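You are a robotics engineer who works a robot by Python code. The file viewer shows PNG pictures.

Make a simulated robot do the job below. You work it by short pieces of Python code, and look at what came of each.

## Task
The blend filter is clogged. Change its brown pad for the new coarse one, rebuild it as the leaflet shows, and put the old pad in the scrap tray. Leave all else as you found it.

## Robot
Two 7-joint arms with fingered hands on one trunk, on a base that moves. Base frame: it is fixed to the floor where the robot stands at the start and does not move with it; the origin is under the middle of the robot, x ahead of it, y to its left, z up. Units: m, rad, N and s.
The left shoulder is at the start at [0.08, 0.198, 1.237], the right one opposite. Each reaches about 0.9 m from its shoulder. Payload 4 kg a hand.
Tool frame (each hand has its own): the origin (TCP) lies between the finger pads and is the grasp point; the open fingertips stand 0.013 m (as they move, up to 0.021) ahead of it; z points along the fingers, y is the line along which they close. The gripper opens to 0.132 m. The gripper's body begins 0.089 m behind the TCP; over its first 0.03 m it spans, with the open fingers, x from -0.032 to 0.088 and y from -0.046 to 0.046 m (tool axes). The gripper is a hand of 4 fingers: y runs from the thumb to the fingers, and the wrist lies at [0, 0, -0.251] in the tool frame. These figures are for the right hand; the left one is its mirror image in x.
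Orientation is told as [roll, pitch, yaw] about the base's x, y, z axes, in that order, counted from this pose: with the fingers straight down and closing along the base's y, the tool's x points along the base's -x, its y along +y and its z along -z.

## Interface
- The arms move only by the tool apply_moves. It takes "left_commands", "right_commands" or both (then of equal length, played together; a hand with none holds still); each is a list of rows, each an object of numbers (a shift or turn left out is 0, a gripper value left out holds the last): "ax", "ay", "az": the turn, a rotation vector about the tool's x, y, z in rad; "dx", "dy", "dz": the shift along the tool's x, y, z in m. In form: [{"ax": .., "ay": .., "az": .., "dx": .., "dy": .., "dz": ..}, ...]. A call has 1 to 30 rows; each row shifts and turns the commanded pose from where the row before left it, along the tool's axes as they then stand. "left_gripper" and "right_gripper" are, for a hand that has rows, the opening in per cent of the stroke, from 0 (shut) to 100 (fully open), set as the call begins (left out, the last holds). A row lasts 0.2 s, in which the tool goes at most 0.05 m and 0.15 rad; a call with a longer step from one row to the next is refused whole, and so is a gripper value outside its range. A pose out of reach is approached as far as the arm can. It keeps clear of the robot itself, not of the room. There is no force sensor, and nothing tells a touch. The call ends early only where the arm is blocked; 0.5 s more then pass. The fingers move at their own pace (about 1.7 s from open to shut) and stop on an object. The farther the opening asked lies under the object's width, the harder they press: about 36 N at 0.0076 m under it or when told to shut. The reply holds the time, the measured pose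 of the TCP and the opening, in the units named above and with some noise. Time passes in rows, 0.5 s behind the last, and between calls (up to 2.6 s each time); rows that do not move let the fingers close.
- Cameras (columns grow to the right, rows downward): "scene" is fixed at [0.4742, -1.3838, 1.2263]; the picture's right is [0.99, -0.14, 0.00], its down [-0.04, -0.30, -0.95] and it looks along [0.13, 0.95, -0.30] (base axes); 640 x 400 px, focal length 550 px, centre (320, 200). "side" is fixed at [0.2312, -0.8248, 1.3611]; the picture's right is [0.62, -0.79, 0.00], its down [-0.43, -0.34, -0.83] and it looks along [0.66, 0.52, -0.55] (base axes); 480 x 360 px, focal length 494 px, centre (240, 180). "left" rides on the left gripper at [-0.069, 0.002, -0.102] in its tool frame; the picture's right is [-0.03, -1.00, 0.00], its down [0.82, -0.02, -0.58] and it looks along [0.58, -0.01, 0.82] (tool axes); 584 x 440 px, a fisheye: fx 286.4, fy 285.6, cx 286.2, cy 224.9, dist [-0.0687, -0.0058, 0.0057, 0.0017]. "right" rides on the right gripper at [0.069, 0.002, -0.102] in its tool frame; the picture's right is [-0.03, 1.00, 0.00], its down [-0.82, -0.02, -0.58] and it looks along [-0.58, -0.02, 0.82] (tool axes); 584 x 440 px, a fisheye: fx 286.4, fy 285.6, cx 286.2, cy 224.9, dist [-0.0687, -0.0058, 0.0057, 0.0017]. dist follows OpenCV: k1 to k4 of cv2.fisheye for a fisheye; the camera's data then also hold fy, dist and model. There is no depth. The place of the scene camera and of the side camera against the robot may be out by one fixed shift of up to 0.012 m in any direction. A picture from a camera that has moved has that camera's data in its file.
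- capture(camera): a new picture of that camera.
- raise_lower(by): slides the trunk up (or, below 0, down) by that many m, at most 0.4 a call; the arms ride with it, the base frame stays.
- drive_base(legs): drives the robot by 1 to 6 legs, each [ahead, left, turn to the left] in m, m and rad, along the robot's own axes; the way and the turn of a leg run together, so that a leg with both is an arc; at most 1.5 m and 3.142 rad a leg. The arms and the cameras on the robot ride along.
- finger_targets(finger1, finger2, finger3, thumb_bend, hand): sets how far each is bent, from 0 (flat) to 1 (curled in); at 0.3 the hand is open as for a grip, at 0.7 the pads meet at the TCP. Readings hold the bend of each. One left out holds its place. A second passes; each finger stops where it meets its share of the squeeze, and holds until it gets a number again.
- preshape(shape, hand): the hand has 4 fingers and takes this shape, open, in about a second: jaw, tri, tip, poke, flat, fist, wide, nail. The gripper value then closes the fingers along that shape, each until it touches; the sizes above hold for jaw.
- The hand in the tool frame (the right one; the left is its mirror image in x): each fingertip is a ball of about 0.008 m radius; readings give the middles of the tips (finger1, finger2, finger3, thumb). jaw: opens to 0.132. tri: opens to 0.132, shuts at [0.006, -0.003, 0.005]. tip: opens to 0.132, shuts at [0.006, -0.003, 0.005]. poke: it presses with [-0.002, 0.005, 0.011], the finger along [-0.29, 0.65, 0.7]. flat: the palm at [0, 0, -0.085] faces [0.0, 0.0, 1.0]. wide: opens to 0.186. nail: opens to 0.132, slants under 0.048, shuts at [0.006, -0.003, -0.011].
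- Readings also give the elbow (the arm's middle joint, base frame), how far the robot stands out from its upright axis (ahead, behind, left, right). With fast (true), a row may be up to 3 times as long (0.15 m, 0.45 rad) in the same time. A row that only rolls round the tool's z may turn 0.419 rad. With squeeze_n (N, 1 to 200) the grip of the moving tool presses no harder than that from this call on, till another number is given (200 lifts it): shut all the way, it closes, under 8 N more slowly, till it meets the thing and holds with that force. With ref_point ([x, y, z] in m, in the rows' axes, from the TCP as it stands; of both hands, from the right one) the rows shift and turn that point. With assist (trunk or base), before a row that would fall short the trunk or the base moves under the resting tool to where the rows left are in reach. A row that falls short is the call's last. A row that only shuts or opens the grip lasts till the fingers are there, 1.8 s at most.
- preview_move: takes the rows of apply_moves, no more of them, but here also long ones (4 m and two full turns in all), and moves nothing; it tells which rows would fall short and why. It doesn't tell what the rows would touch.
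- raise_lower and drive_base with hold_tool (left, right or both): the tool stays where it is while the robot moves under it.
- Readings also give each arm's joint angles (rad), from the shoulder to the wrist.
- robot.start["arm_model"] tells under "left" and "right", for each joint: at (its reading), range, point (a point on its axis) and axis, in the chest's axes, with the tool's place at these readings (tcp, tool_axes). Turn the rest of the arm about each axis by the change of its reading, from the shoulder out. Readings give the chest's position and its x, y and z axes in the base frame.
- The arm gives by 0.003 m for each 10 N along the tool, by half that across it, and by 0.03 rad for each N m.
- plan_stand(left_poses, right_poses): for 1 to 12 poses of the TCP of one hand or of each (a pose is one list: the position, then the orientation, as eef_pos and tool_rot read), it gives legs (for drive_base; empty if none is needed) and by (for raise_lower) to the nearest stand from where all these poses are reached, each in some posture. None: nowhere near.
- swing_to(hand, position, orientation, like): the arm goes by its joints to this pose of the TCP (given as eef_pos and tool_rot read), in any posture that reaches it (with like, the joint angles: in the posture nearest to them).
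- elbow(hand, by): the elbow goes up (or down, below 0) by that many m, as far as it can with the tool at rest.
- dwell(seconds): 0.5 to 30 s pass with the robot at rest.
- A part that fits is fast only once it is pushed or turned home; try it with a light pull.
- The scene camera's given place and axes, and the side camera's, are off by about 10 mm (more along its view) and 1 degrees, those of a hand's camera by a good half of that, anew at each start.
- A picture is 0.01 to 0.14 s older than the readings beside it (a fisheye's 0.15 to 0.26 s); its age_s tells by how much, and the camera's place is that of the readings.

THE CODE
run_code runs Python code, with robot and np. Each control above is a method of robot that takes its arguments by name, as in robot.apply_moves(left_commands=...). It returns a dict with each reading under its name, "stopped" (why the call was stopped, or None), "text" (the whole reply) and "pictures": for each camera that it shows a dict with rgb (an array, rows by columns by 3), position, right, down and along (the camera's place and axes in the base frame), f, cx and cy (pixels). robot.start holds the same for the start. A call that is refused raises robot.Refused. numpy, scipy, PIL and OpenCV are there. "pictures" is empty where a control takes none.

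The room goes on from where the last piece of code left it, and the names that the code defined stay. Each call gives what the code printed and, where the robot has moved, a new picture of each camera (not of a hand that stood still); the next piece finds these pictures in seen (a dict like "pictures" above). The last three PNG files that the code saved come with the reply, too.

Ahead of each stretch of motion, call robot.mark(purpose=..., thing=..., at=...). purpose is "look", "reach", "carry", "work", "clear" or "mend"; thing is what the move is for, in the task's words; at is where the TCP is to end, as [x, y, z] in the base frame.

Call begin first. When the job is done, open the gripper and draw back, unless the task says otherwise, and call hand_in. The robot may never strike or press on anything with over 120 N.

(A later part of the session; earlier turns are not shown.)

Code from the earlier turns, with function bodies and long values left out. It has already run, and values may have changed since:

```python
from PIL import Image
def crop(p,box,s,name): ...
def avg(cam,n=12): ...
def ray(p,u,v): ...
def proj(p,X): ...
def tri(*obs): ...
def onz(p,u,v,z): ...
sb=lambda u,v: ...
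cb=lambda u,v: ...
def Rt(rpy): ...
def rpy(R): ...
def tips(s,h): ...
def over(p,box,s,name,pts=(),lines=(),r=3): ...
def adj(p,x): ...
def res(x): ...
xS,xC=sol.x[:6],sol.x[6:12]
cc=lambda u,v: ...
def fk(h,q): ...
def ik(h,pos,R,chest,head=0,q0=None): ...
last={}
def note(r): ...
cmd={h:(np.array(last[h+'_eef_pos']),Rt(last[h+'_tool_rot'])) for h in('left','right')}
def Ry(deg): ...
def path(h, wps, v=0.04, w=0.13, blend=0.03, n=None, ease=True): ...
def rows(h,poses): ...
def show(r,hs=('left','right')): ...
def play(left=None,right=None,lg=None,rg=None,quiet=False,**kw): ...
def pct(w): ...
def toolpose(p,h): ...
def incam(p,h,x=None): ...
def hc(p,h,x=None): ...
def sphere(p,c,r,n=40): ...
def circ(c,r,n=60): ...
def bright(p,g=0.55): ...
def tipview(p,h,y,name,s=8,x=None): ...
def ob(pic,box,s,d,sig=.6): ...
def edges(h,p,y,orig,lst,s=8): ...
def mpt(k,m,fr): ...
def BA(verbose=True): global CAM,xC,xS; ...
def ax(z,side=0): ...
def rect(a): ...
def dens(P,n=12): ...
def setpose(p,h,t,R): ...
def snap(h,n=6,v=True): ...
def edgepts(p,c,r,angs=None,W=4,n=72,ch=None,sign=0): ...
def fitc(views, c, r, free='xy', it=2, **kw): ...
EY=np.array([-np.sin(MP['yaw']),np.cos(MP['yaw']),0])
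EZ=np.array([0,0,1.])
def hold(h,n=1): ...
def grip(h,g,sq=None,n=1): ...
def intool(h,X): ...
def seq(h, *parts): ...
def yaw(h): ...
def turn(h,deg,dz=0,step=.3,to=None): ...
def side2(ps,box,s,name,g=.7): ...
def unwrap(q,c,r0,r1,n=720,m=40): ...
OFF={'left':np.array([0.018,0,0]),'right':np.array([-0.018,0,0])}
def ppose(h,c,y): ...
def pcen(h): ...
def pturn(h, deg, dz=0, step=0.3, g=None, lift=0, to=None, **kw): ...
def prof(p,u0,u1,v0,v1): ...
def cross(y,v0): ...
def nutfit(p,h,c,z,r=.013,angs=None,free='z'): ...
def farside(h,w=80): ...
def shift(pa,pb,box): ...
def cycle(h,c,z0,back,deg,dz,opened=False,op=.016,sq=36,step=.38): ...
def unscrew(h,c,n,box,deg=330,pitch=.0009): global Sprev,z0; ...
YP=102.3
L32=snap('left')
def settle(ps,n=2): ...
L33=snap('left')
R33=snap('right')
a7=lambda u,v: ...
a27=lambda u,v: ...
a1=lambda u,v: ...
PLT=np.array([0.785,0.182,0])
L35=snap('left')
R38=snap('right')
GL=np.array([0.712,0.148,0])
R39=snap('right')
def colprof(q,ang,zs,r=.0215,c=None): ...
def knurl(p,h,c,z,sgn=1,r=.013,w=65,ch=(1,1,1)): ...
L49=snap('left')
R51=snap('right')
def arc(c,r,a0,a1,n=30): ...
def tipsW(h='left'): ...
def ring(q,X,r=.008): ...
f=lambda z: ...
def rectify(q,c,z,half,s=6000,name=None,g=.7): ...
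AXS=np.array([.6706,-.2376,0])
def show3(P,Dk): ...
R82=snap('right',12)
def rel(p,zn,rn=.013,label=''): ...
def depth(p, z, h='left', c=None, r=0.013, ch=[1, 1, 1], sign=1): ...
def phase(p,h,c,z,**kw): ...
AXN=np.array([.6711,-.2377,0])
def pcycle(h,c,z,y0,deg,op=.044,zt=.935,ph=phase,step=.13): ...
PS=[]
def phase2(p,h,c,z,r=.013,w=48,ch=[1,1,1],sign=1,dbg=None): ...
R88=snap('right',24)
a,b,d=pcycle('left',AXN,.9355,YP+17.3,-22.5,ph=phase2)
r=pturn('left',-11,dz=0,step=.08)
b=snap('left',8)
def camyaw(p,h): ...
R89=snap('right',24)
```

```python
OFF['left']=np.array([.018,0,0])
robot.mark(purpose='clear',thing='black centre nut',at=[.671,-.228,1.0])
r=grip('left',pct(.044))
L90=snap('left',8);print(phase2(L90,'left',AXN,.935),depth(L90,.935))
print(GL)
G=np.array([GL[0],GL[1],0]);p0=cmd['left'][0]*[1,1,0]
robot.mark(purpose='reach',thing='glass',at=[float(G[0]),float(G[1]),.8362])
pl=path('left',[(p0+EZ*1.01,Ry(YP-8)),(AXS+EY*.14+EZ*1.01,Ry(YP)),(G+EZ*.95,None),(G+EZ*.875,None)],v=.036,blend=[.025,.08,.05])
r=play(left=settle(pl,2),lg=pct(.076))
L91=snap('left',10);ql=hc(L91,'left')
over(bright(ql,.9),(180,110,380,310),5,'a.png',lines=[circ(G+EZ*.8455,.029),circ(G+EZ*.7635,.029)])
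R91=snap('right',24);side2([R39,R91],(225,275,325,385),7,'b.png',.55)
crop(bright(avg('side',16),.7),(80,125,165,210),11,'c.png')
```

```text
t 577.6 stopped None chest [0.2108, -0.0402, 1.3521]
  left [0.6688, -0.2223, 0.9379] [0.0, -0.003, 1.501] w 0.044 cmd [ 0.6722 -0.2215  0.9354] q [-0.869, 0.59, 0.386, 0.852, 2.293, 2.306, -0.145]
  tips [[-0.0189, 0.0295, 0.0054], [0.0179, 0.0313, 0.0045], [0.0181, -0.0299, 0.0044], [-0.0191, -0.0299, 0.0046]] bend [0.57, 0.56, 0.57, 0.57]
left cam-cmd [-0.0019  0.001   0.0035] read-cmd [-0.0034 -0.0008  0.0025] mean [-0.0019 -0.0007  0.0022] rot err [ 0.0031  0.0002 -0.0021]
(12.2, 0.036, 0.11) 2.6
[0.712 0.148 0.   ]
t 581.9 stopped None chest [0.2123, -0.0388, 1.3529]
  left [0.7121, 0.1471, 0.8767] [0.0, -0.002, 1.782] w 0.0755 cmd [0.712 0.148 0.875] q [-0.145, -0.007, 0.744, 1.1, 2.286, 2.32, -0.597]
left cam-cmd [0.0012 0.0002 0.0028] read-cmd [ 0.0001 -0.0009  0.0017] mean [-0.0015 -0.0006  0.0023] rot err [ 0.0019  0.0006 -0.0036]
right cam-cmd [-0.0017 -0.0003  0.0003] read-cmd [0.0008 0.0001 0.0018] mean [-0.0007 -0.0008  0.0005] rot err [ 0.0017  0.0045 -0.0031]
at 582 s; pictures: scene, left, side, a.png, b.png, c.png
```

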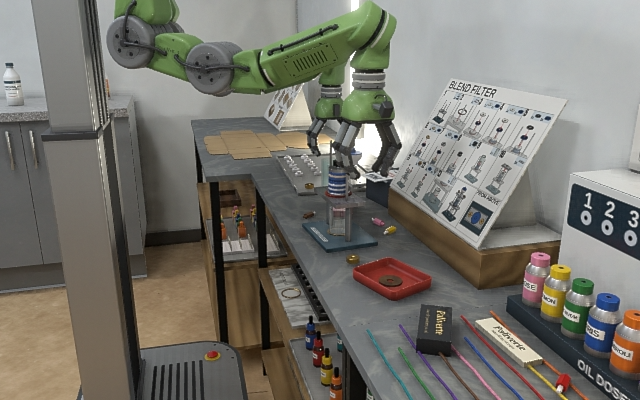

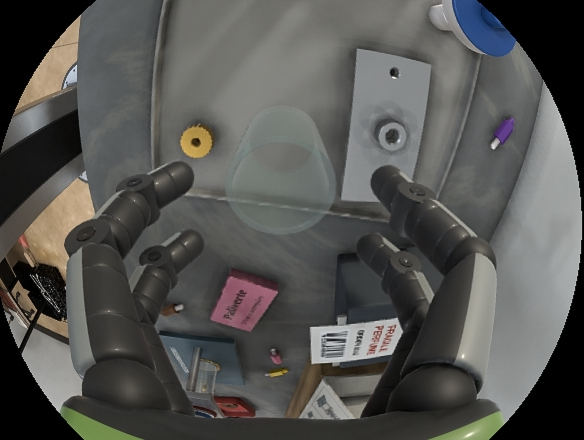

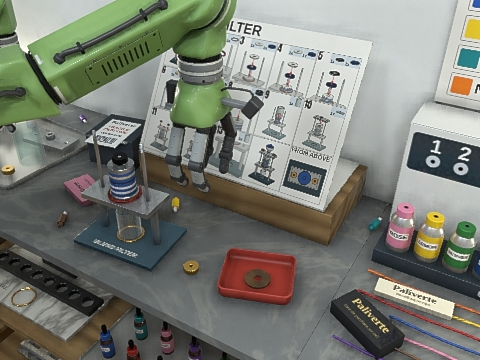

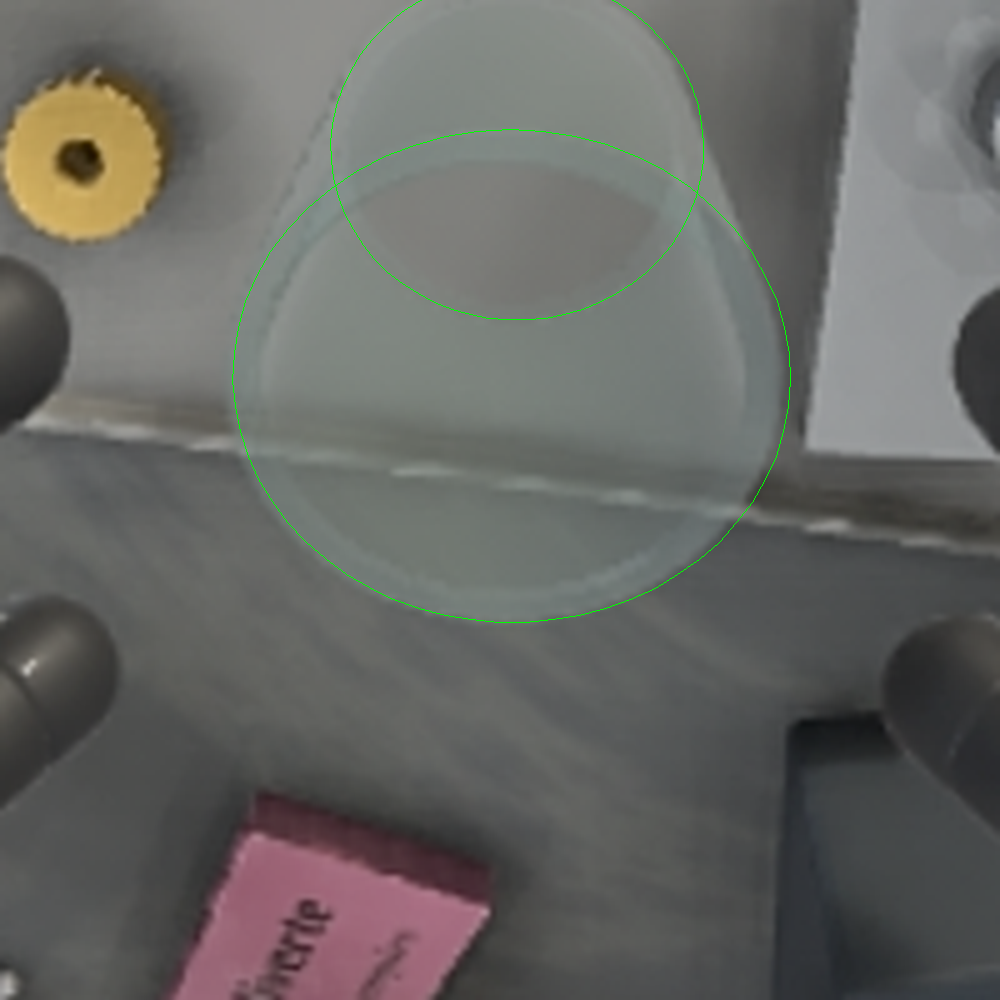

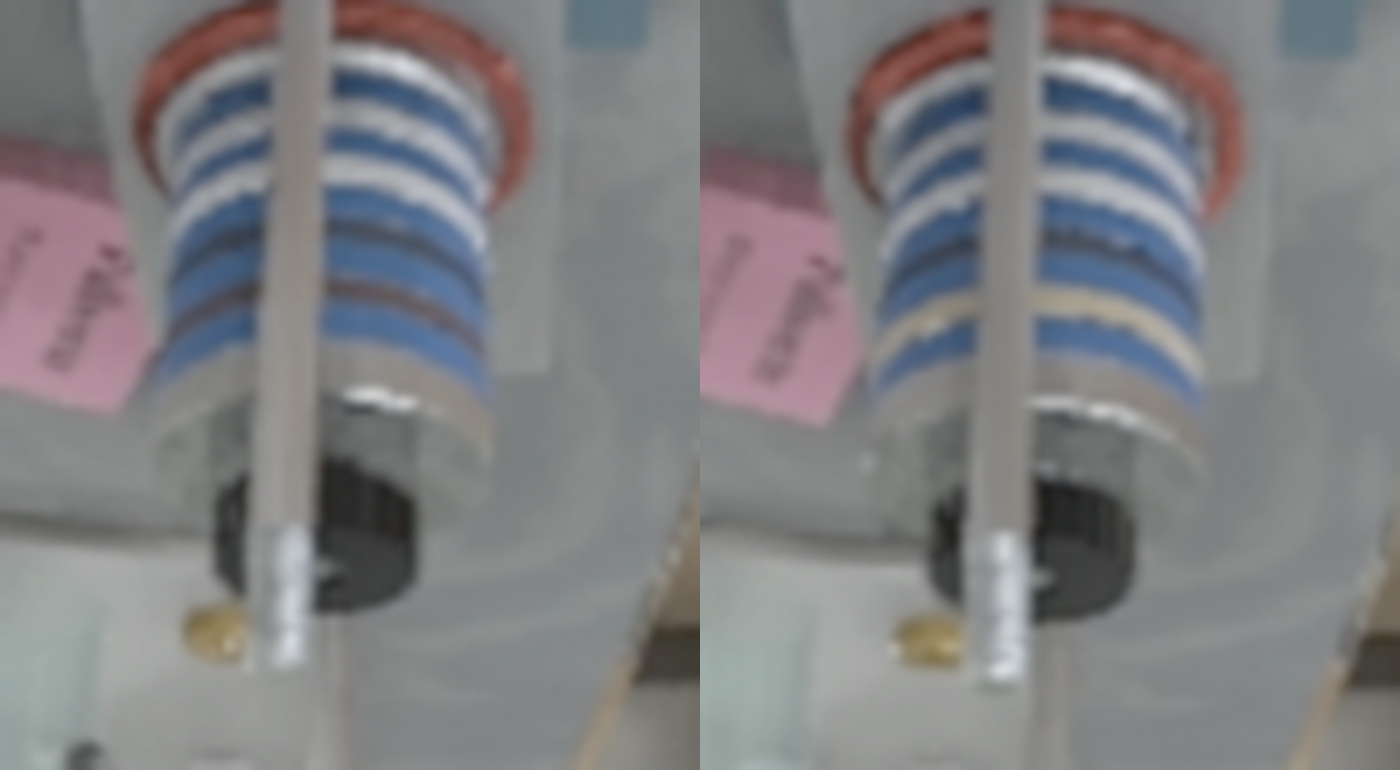

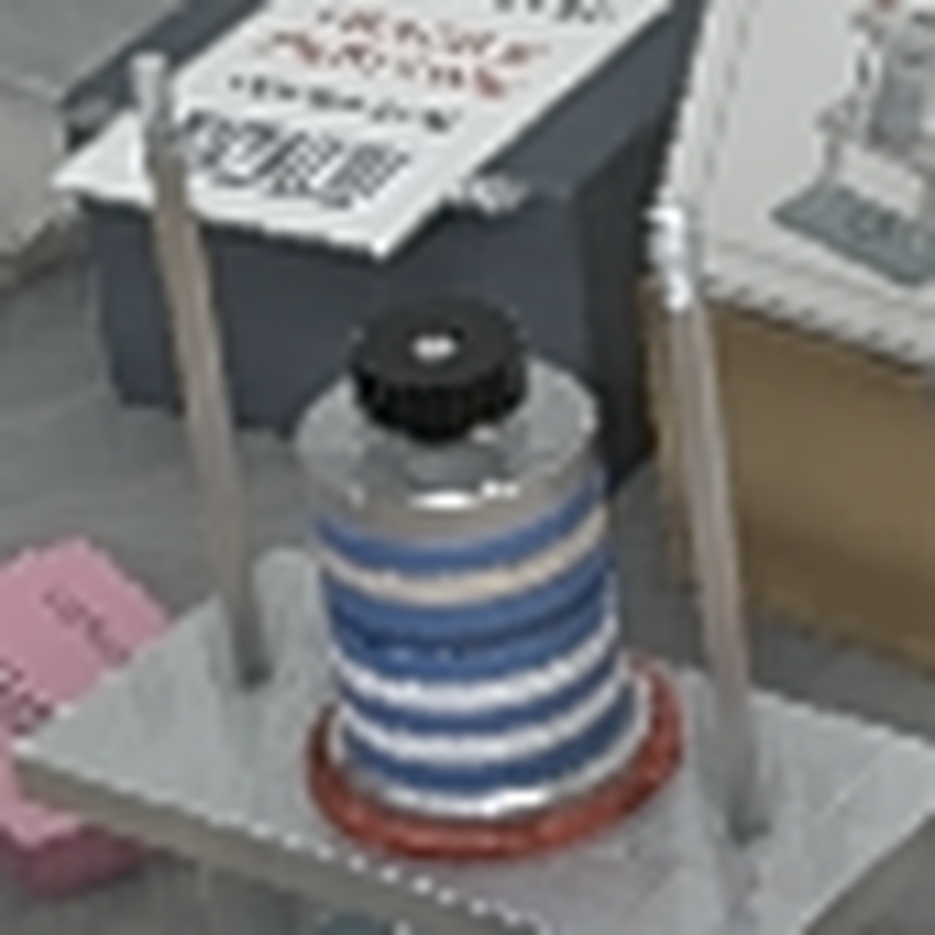

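```python
G=G+np.array([-.0003,0,0])
r=play(left=path('left',[(G+EZ*.8358,None)],v=.015),quiet=True)
r=grip('left',0,14)
L92=snap('left',10)
robot.mark(purpose='carry',thing='glass',at=[.6709,-.2378,.937])
AXG2=np.array([.6710,-.2378,0])
pl=seq('left',([(G+EZ*.848,None)],dict(v=.007,ease=False)),
 ([(G+EZ*.99,None),(AXG2+EY*.15+EZ*1.072,None),(AXG2+EZ*1.072,None),(AXG2+EZ*1.006,None)],dict(v=.033,blend=[.06,.08,.015])))
r=play(left=settle(pl,2));print(r['left_fingertips'])
L93=snap('left',12);R93=snap('right',24);S93=avg('side',24);ql=hc(L93,'left');qr=hc(R93,'right')
zb=1.006-.0723
side2([L92,L93],(190,90,370,320),4,'a.png',.9)
over(bright(qr,.8),(205,275,335,440),6,'b.png')
crop(bright(S93,.8),(80,85,165,210),8,'c.png')
```

```text
t 585.2 stopped None chest [0.2124, -0.0388, 1.3528]
  left [0.7106, 0.1469, 0.8371] [0.0, -0.002, 1.782] w 0.0434 cmd [0.7117 0.148  0.8358] q [-0.143, 0.024, 0.63, 1.093, 2.382, 2.169, -0.503]
  tips [[-0.0185, 0.0292, 0.0048], [0.0175, 0.0295, 0.0054], [0.0172, -0.0303, 0.0049], [-0.0191, -0.0291, 0.0044]] bend [0.57, 0.57, 0.57, 0.57]
left cam-cmd [-0.0014  0.0001  0.0033] read-cmd [-0.0011 -0.0011  0.0013] mean [-0.0014 -0.0007  0.0025] rot err [ 0.0016  0.0005 -0.0038]
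t 590.5 stopped None chest [0.2121, -0.0392, 1.3558]
  left [0.6688, -0.2396, 1.0086] [0.0, -0.002, 1.78] w 0.0432 cmd [ 0.671  -0.2378  1.006 ] q [-0.892, 0.656, 0.492, 0.782, 2.157, 2.499, 0.019]
[[-0.0185, 0.0292, 0.0048], [0.018, 0.0293, 0.0051], [0.0181, -0.0283, 0.0052], [-0.0189, -0.0273, 0.0045]]
left cam-cmd [-0.0017 -0.0005  0.0025] read-cmd [-0.0022 -0.0018  0.0026] mean [-0.0014 -0.0009  0.0024] rot err [ 0.0015  0.0006 -0.0051]
right cam-cmd [-0.0016 -0.0006  0.0001] read-cmd [ 0.0009 -0.0001  0.0016] mean [-0.0008 -0.0009  0.0006] rot err [ 0.0019  0.0046 -0.0031]
at 591 s; pictures: scene, left, side, a.png, b.png, c.png
```

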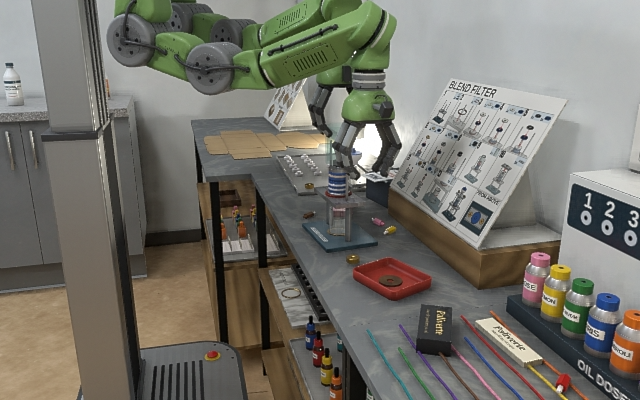

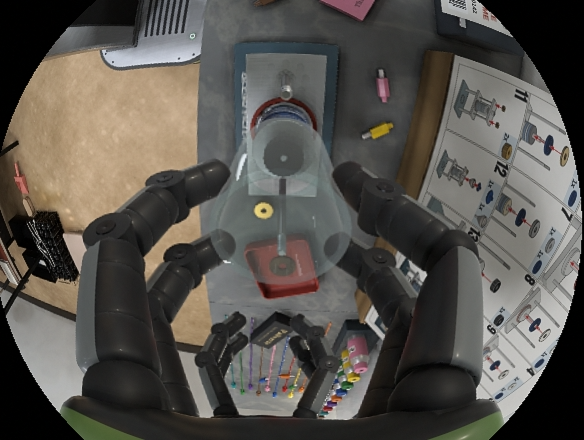

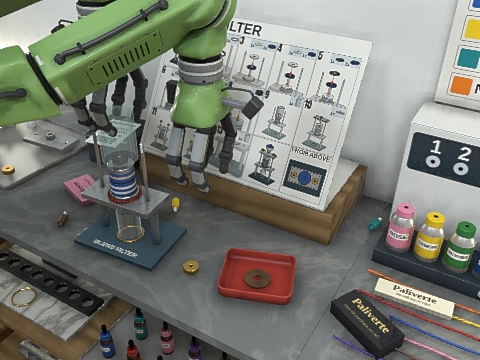

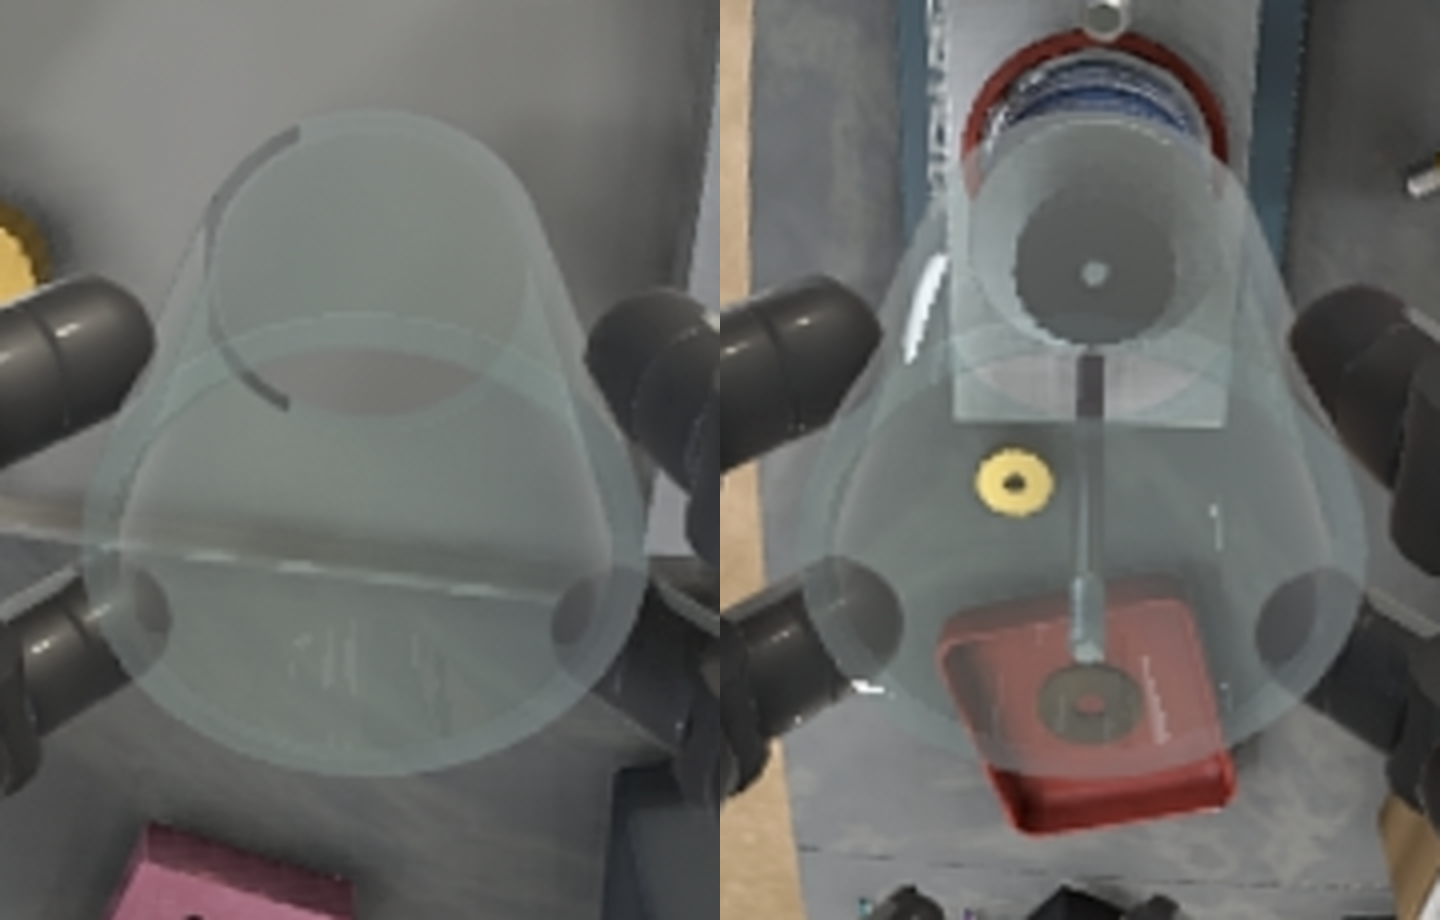

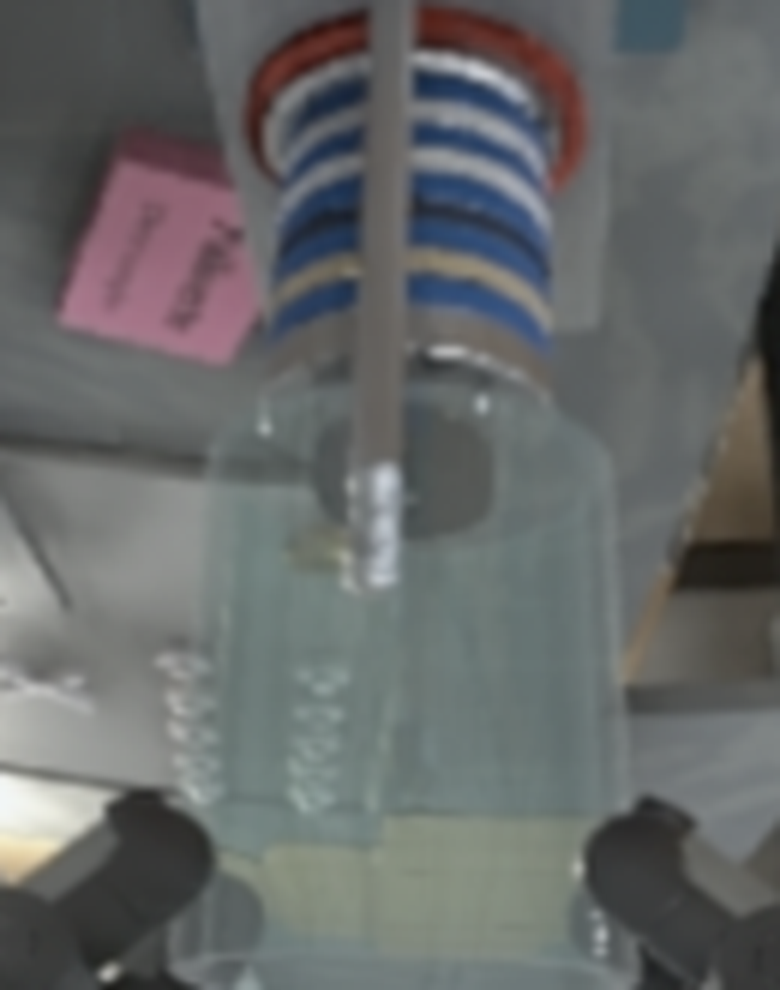

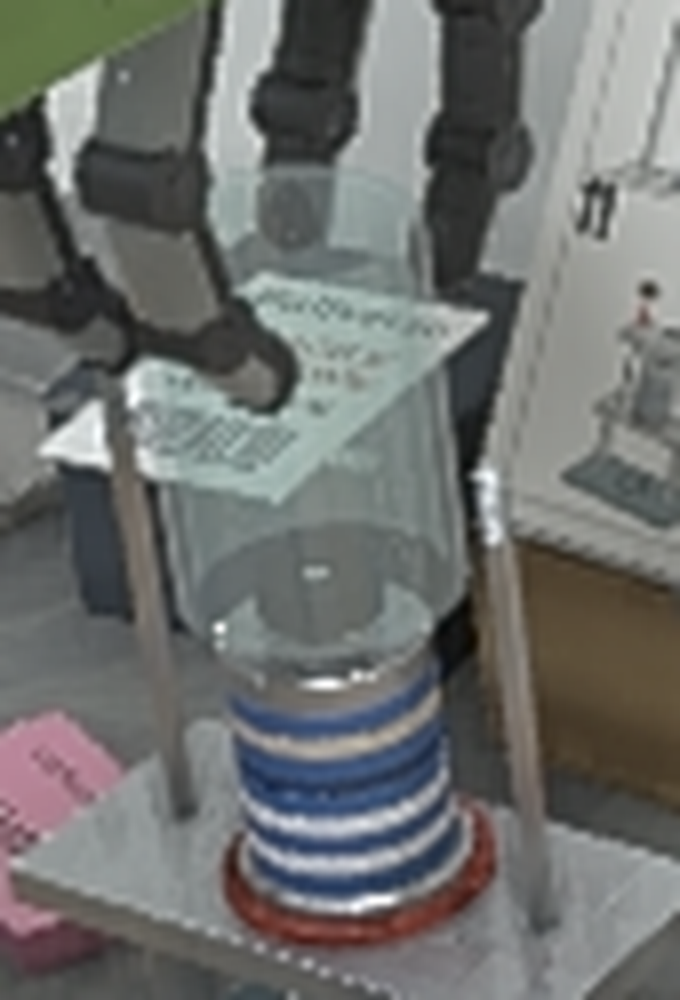

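```python
q2=hc(L92,'left');t2,R2=toolpose(L92,'left')
gb=fitc([(q2,np.r_[40:165:4.])],G+EZ*.7635,.029,'xy',W=3);gt=fitc([(q2,np.r_[-120:-35:4.,0:25:4.,180:200:4.])],G+EZ*.8455,.029,'xy',W=3)
print('bottom in tool',R2.T@(gb[:3]-t2),'top',R2.T@(gt[:3]-t2))
t3,R3=toolpose(L93,'left');B=t3+R3@(R2.T@(gb[:3]-t2));Tt=t3+R3@(R2.T@(gt[:3]-t2))
st=onz(ql,190+375/4-.5,90+273/4-.5,.935);nn=fitc([(ql,np.r_[-160:10:6.])],st,.013,'xy',W=2)
oo=fitc([(ql,np.r_[30:175:4.])],AXN+EZ*.8635,.0296,'xy',ch=[2,-1,-1],sign=-1)
print('glass bottom',B,'top',Tt,'stud',st)
over(bright(ql,.8),(235,90,335,205),9,'a.png',lines=[circ(B,.029),circ(B,.025),circ(nn[:3],.013)])
qs=adj(S93,xS)
```

```text
fit [0.7118 0.1474 0.7635 0.029 ] n 32 med 0.08
fit [0.7115 0.1485 0.8455 0.029 ] n 34 med 0.11
bottom in tool [ 0.0008 -0.      0.0723] top [-0.0005  0.0001 -0.0097]
fit [ 0.6714 -0.2369  0.935   0.013 ] n 29 med 0.09
fit [ 0.671  -0.2374  0.8635  0.0296] n 37 med 0.11
glass bottom [ 0.6711 -0.2384  0.9337] top [ 0.6708 -0.2373  1.0157] stud [ 0.6713 -0.2367  0.935 ]
at 591 s; pictures: a.png
```

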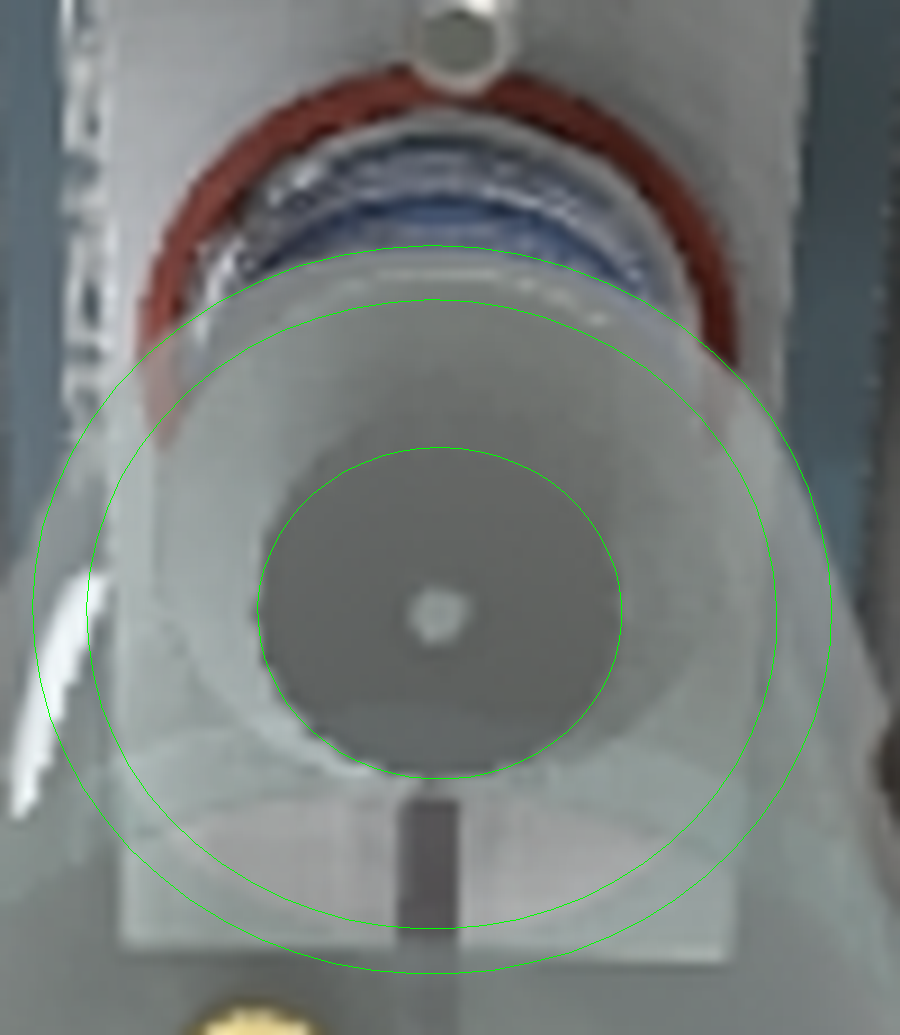

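```python
AXG2=AXG2+np.array([0,.0010,0])
r=play(left=settle(path('left',[(AXG2+EZ*1.0,None),(AXG2+EZ*.947,None)],v=.008,blend=.002),1));print(r['left_fingertips'])
L94=snap('left',12);R94=snap('right',24);ql=hc(L94,'left');qr=hc(R94,'right')
t3,R3=toolpose(L94,'left');B=t3+R3@(R2.T@(gb[:3]-t2))
oo=fitc([(ql,np.r_[45:85:3.,120:160:3.])],AXN+EZ*.8635,.0296,'xy',ch=[2,-1,-1],sign=-1);print('glass bottom',B)
over(bright(ql,.8),(215,100,345,290),5,'a.png',lines=[circ(B,.029),circ(oo[:3],.0296)])
over(bright(qr,.8),(215,260,325,400),7,'b.png')
crop(bright(avg('side',16),.8),(80,125,165,215),10,'c.png')
```

```text
t 593.0 stopped None chest [0.212, -0.0393, 1.3558]
  left [0.67, -0.2387, 0.9495] [0.0, -0.002, 1.782] w 0.0432 cmd [ 0.671  -0.2368  0.947 ] q [-0.892, 0.656, 0.339, 0.826, 2.304, 2.292, 0.168]
[[-0.0185, 0.0292, 0.0048], [0.018, 0.0293, 0.0051], [0.0181, -0.0283, 0.0052], [-0.0189, -0.0273, 0.0045]]
left cam-cmd [-0.0019 -0.0022  0.0031] read-cmd [-0.001  -0.0019  0.0025] mean [-0.0014 -0.0008  0.0026] rot err [ 0.0012  0.0007 -0.0039]
right cam-cmd [-0.0016 -0.0006  0.0001] read-cmd [ 0.0009 -0.0002  0.0016] mean [-0.0007 -0.0008  0.0007] rot err [ 0.0019  0.0045 -0.0021]
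fit [ 0.6711 -0.2374  0.8635  0.0296] n 28 med 0.07
glass bottom [ 0.6711 -0.2374  0.8747]
at 593 s; pictures: scene, left, side, a.png, b.png, c.png
```

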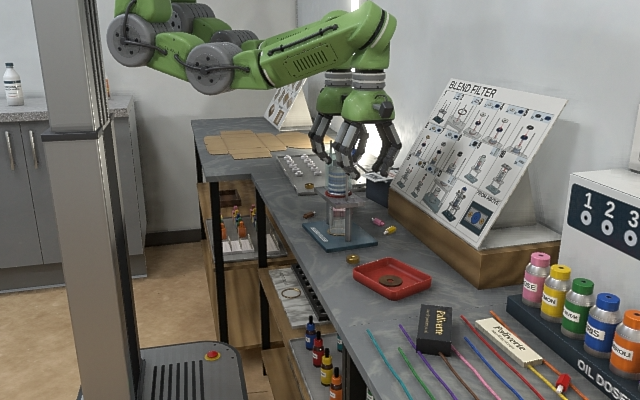

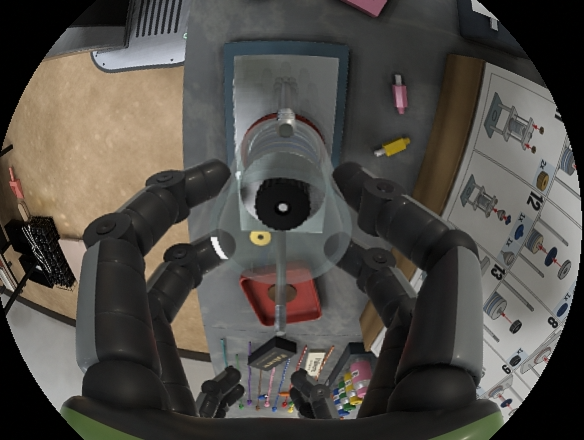

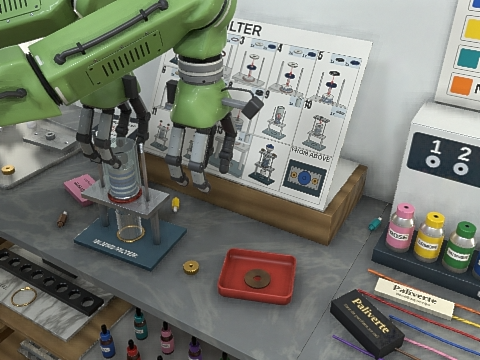

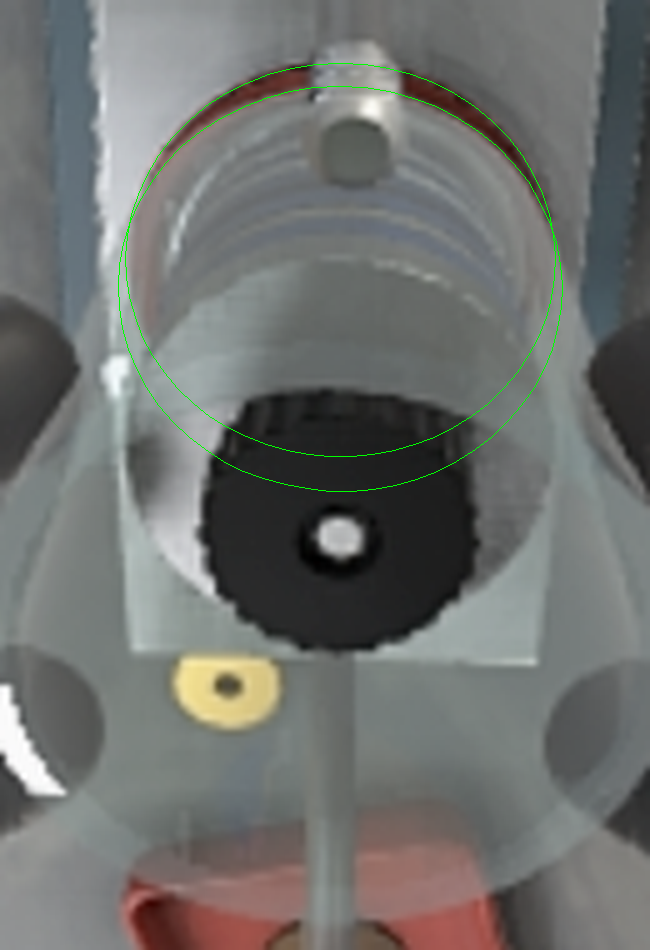

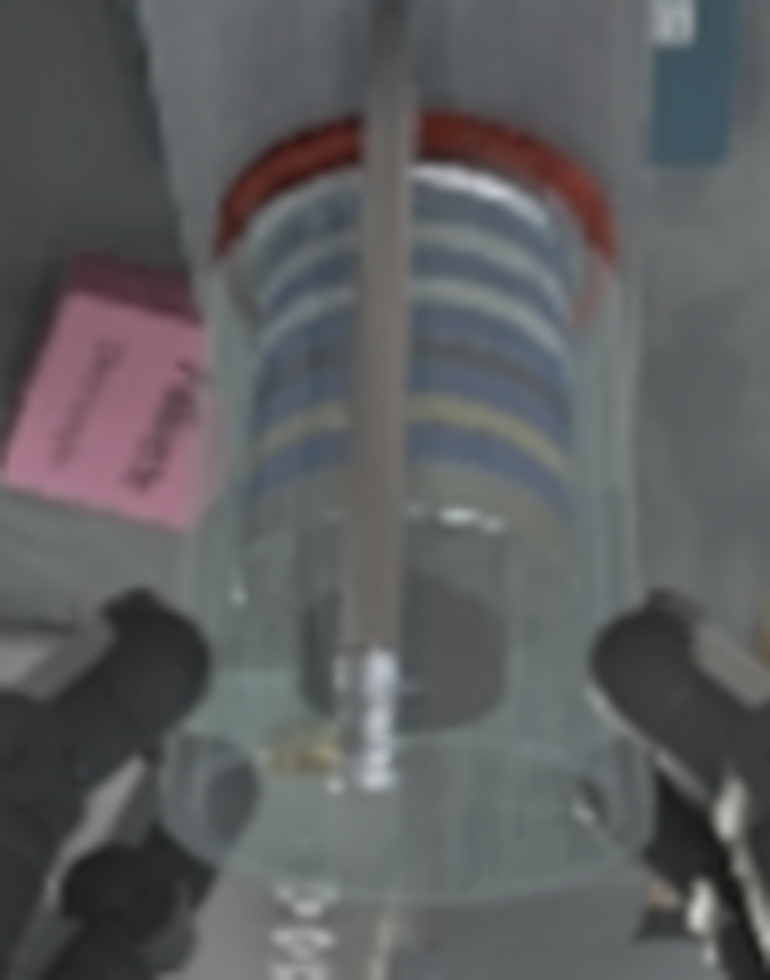

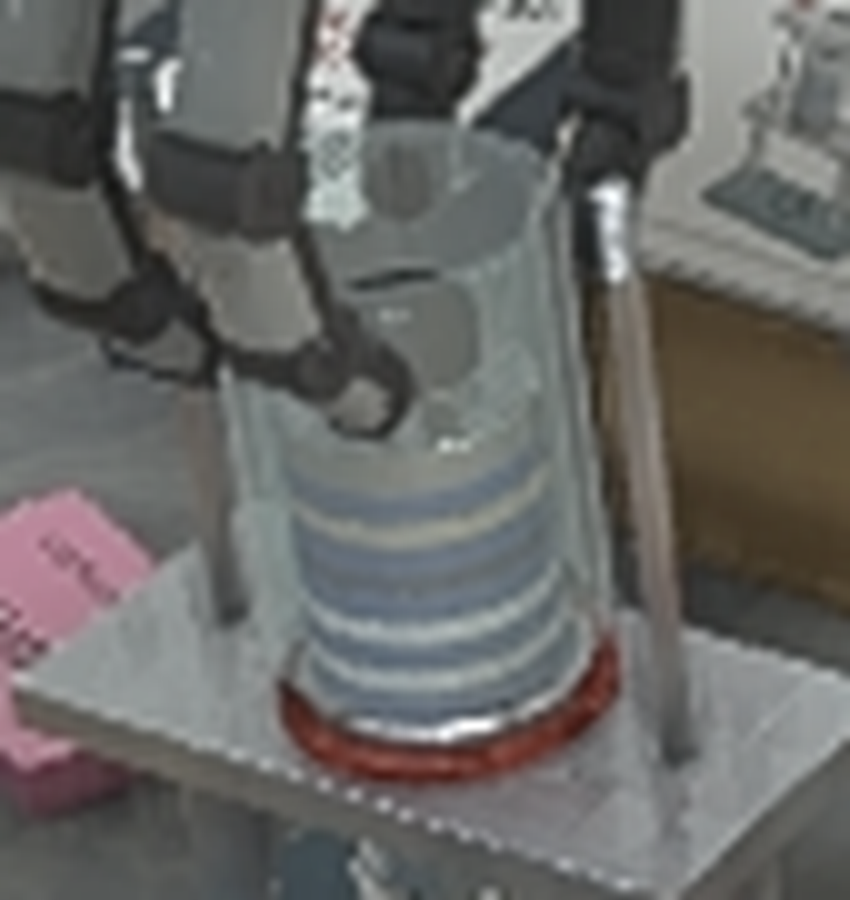

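```python
r=play(left=settle(path('left',[(AXG2+EZ*.9358,None)],v=.003),1));print(r['left_fingertips'])
L95=snap('left',12);R95=snap('right',24)
side2([R33,R38,R95],(225,265,315,400),5.3,'b.png',.8)
side2([L92,L95],(190,90,370,320),4,'a.png',.9)
```

```text
t 594.9 stopped None chest [0.212, -0.0393, 1.3558]
  left [0.6706, -0.2388, 0.9385] [0.0, -0.002, 1.78] w 0.0432 cmd [ 0.671  -0.2368  0.9358] q [-0.89, 0.663, 0.309, 0.822, 2.332, 2.25, 0.194]
[[-0.0185, 0.0292, 0.0048], [0.018, 0.0293, 0.0051], [0.0181, -0.0283, 0.0052], [-0.0189, -0.0273, 0.0045]]
left cam-cmd [-0.0016 -0.0012  0.0045] read-cmd [-0.0004 -0.002   0.0027] mean [-0.0014 -0.0009  0.0027] rot err [ 0.0008 -0.0006 -0.0044]
right cam-cmd [-0.0016 -0.0006  0.0001] read-cmd [ 0.0009 -0.0002  0.0016] mean [-0.0006 -0.0008  0.0007] rot err [ 0.0019  0.0046 -0.0021]
at 595 s; pictures: scene, left, side, b.png, a.png
```

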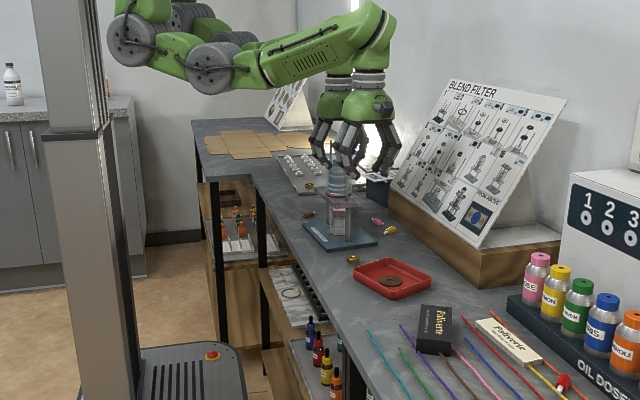

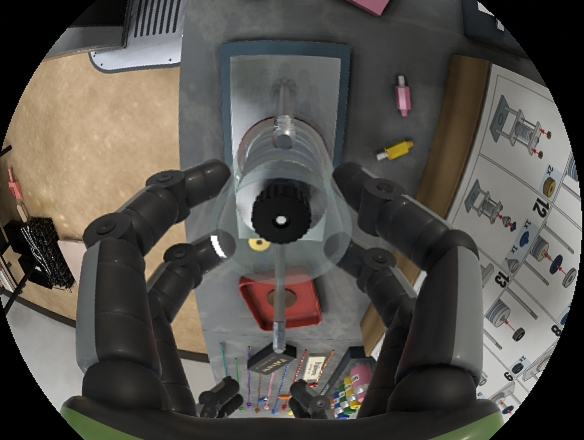

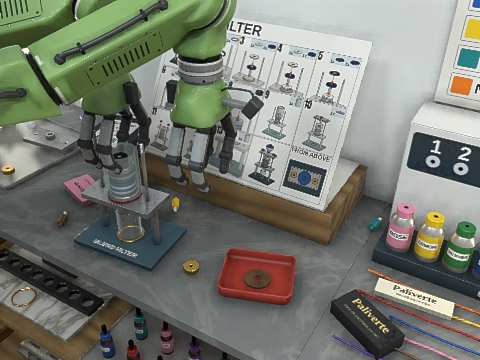

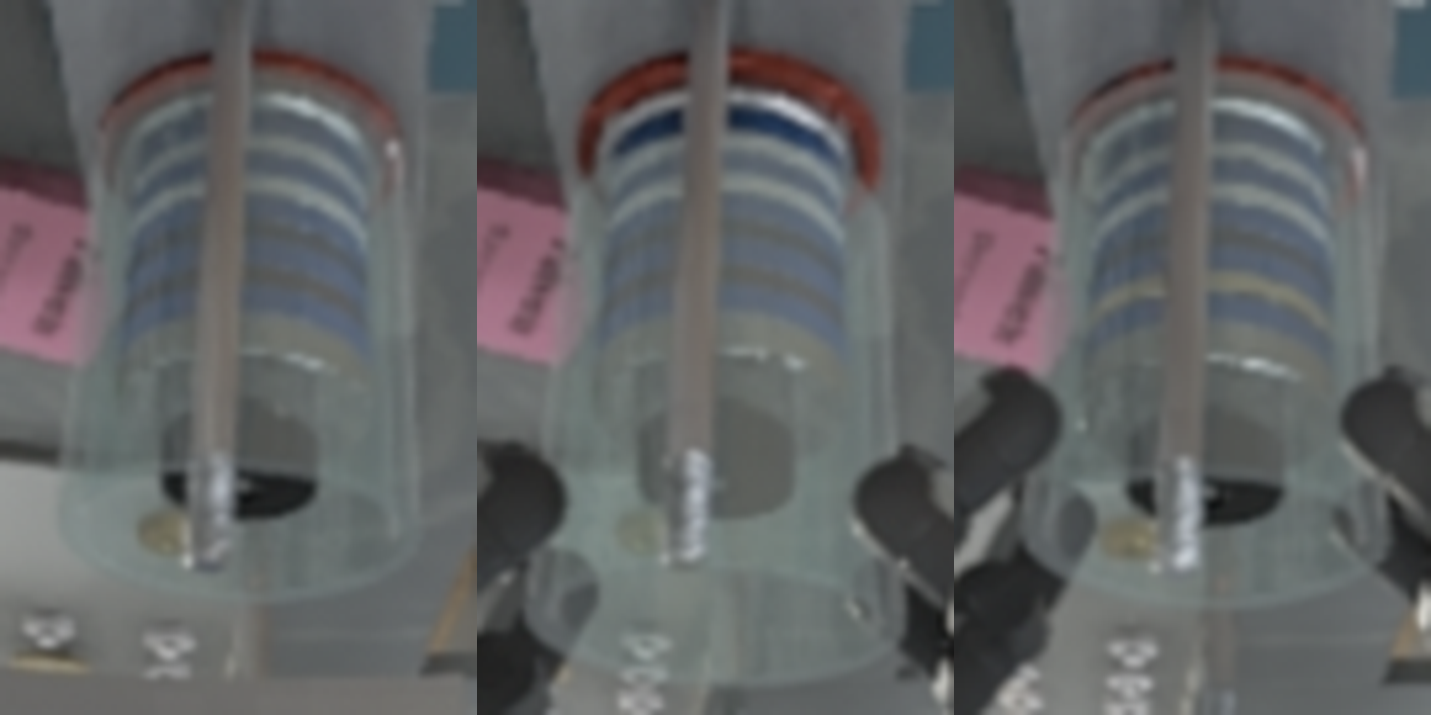

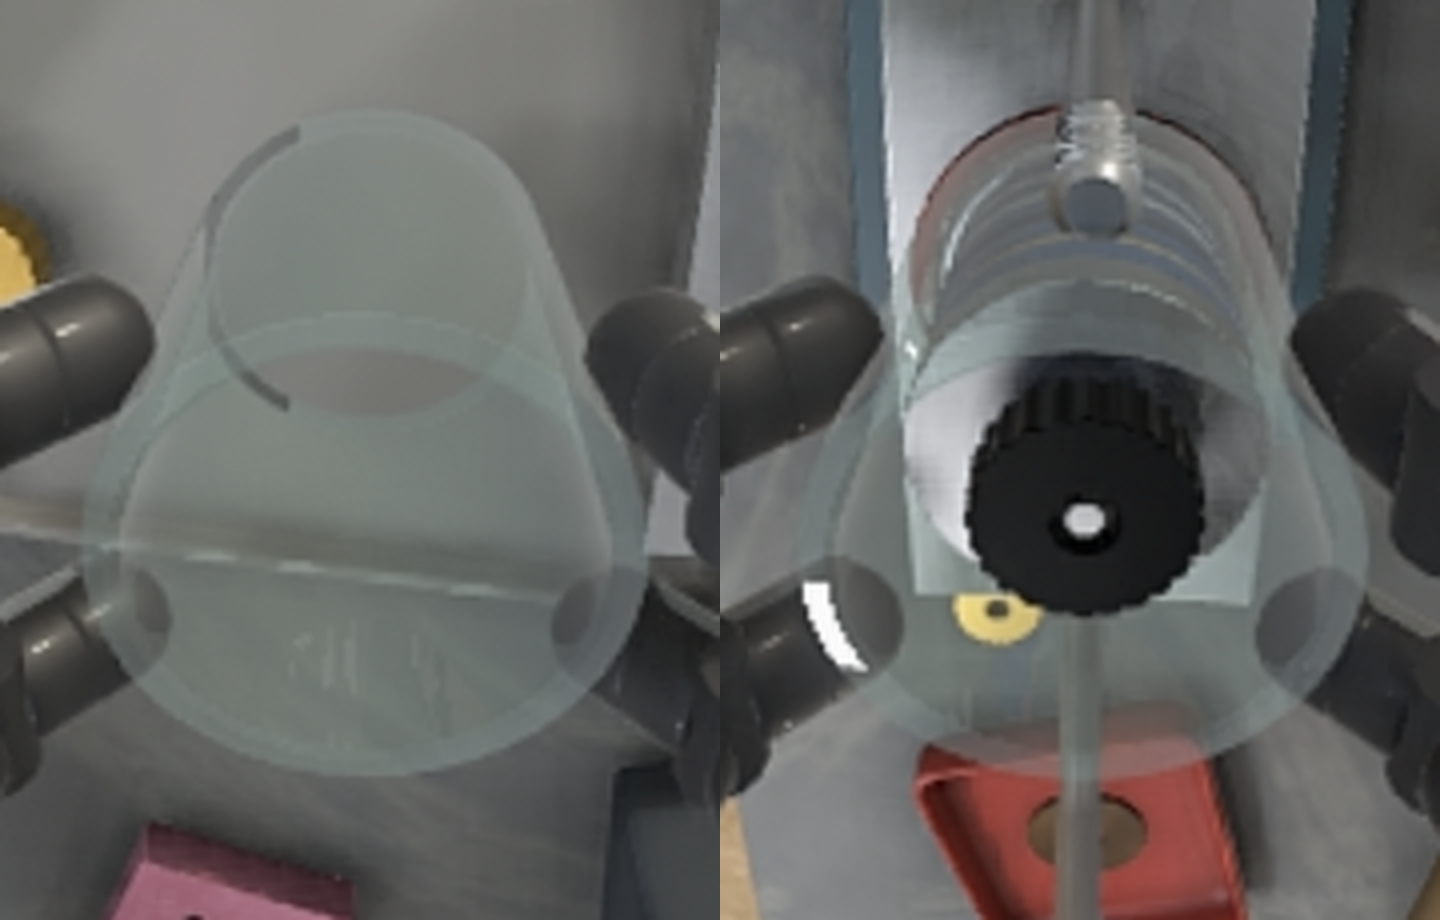

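```python
robot.mark(purpose='clear',thing='glass',at=[.671,-.2368,1.01])
r=grip('left',pct(.078))
L96=snap('left',10);R96=snap('right',24)
side2([R33,R96],(225,265,315,400),6,'b.png',.8)
ex=np.array([EY[1],-EY[0],0]);P=np.array([PLT[0],PLT[1],0])
def platelines(c,z,y=YP):
    e=np.array([np.cos(np.radians(y)),np.sin(np.radians(y)),0]);f=np.array([e[1],-e[0],0]);c=np.array([c[0],c[1],z])
    cs=[c+e*a*.062+f*b*.030 for a,b in((1,1),(1,-1),(-1,-1),(-1,1),(1,1))]
    return [np.concatenate([np.linspace(a,b,12) for a,b in zip(cs,cs[1:])]),circ(c+e*.048,.004),circ(c-e*.048,.004)]
W=Image.new('RGB',(1500,900))
W.paste(over(bright(hc(L91,'left'),.8),(330,35,450,215),5,None,lines=platelines(P,.777)),(0,0))
W.paste(over(bright(hc(L35,'left'),.8),(170,20,395,245),4,None,lines=platelines(P,.777)),(600,0));W.save('a.png')
print(L32['cmd'],L33['cmd'],L35['cmd'])
```

```text
t 596.3 stopped None chest [0.2119, -0.0392, 1.3558]
  left [0.6694, -0.2377, 0.9377] [0.0, -0.002, 1.782] w 0.0765 cmd [ 0.671  -0.2368  0.9358] q [-0.89, 0.665, 0.305, 0.82, 2.335, 2.244, 0.195]
  tips [[-0.0177, 0.0456, 0.0048], [0.0186, 0.0471, 0.0045], [0.0188, -0.0465, 0.0052], [-0.0192, -0.0461, 0.005]] bend [0.47, 0.47, 0.47, 0.47]
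left cam-cmd [-0.001  -0.0006  0.0039] read-cmd [-0.0016 -0.0009  0.0019] mean [-0.0013 -0.0011  0.0028] rot err [ 0.0012  0.0014 -0.0045]
right cam-cmd [-0.0017 -0.0006  0.0001] read-cmd [ 0.0008 -0.0002  0.0017] mean [-0.0005 -0.0007  0.0008] rot err [ 0.0019  0.0045 -0.0021]
[ 0.6703 -0.2377  0.9555] [ 0.6703 -0.2377  1.002 ] [0.785  0.182  0.7785]
at 596 s; pictures: scene, left, side, b.png, a.png
```

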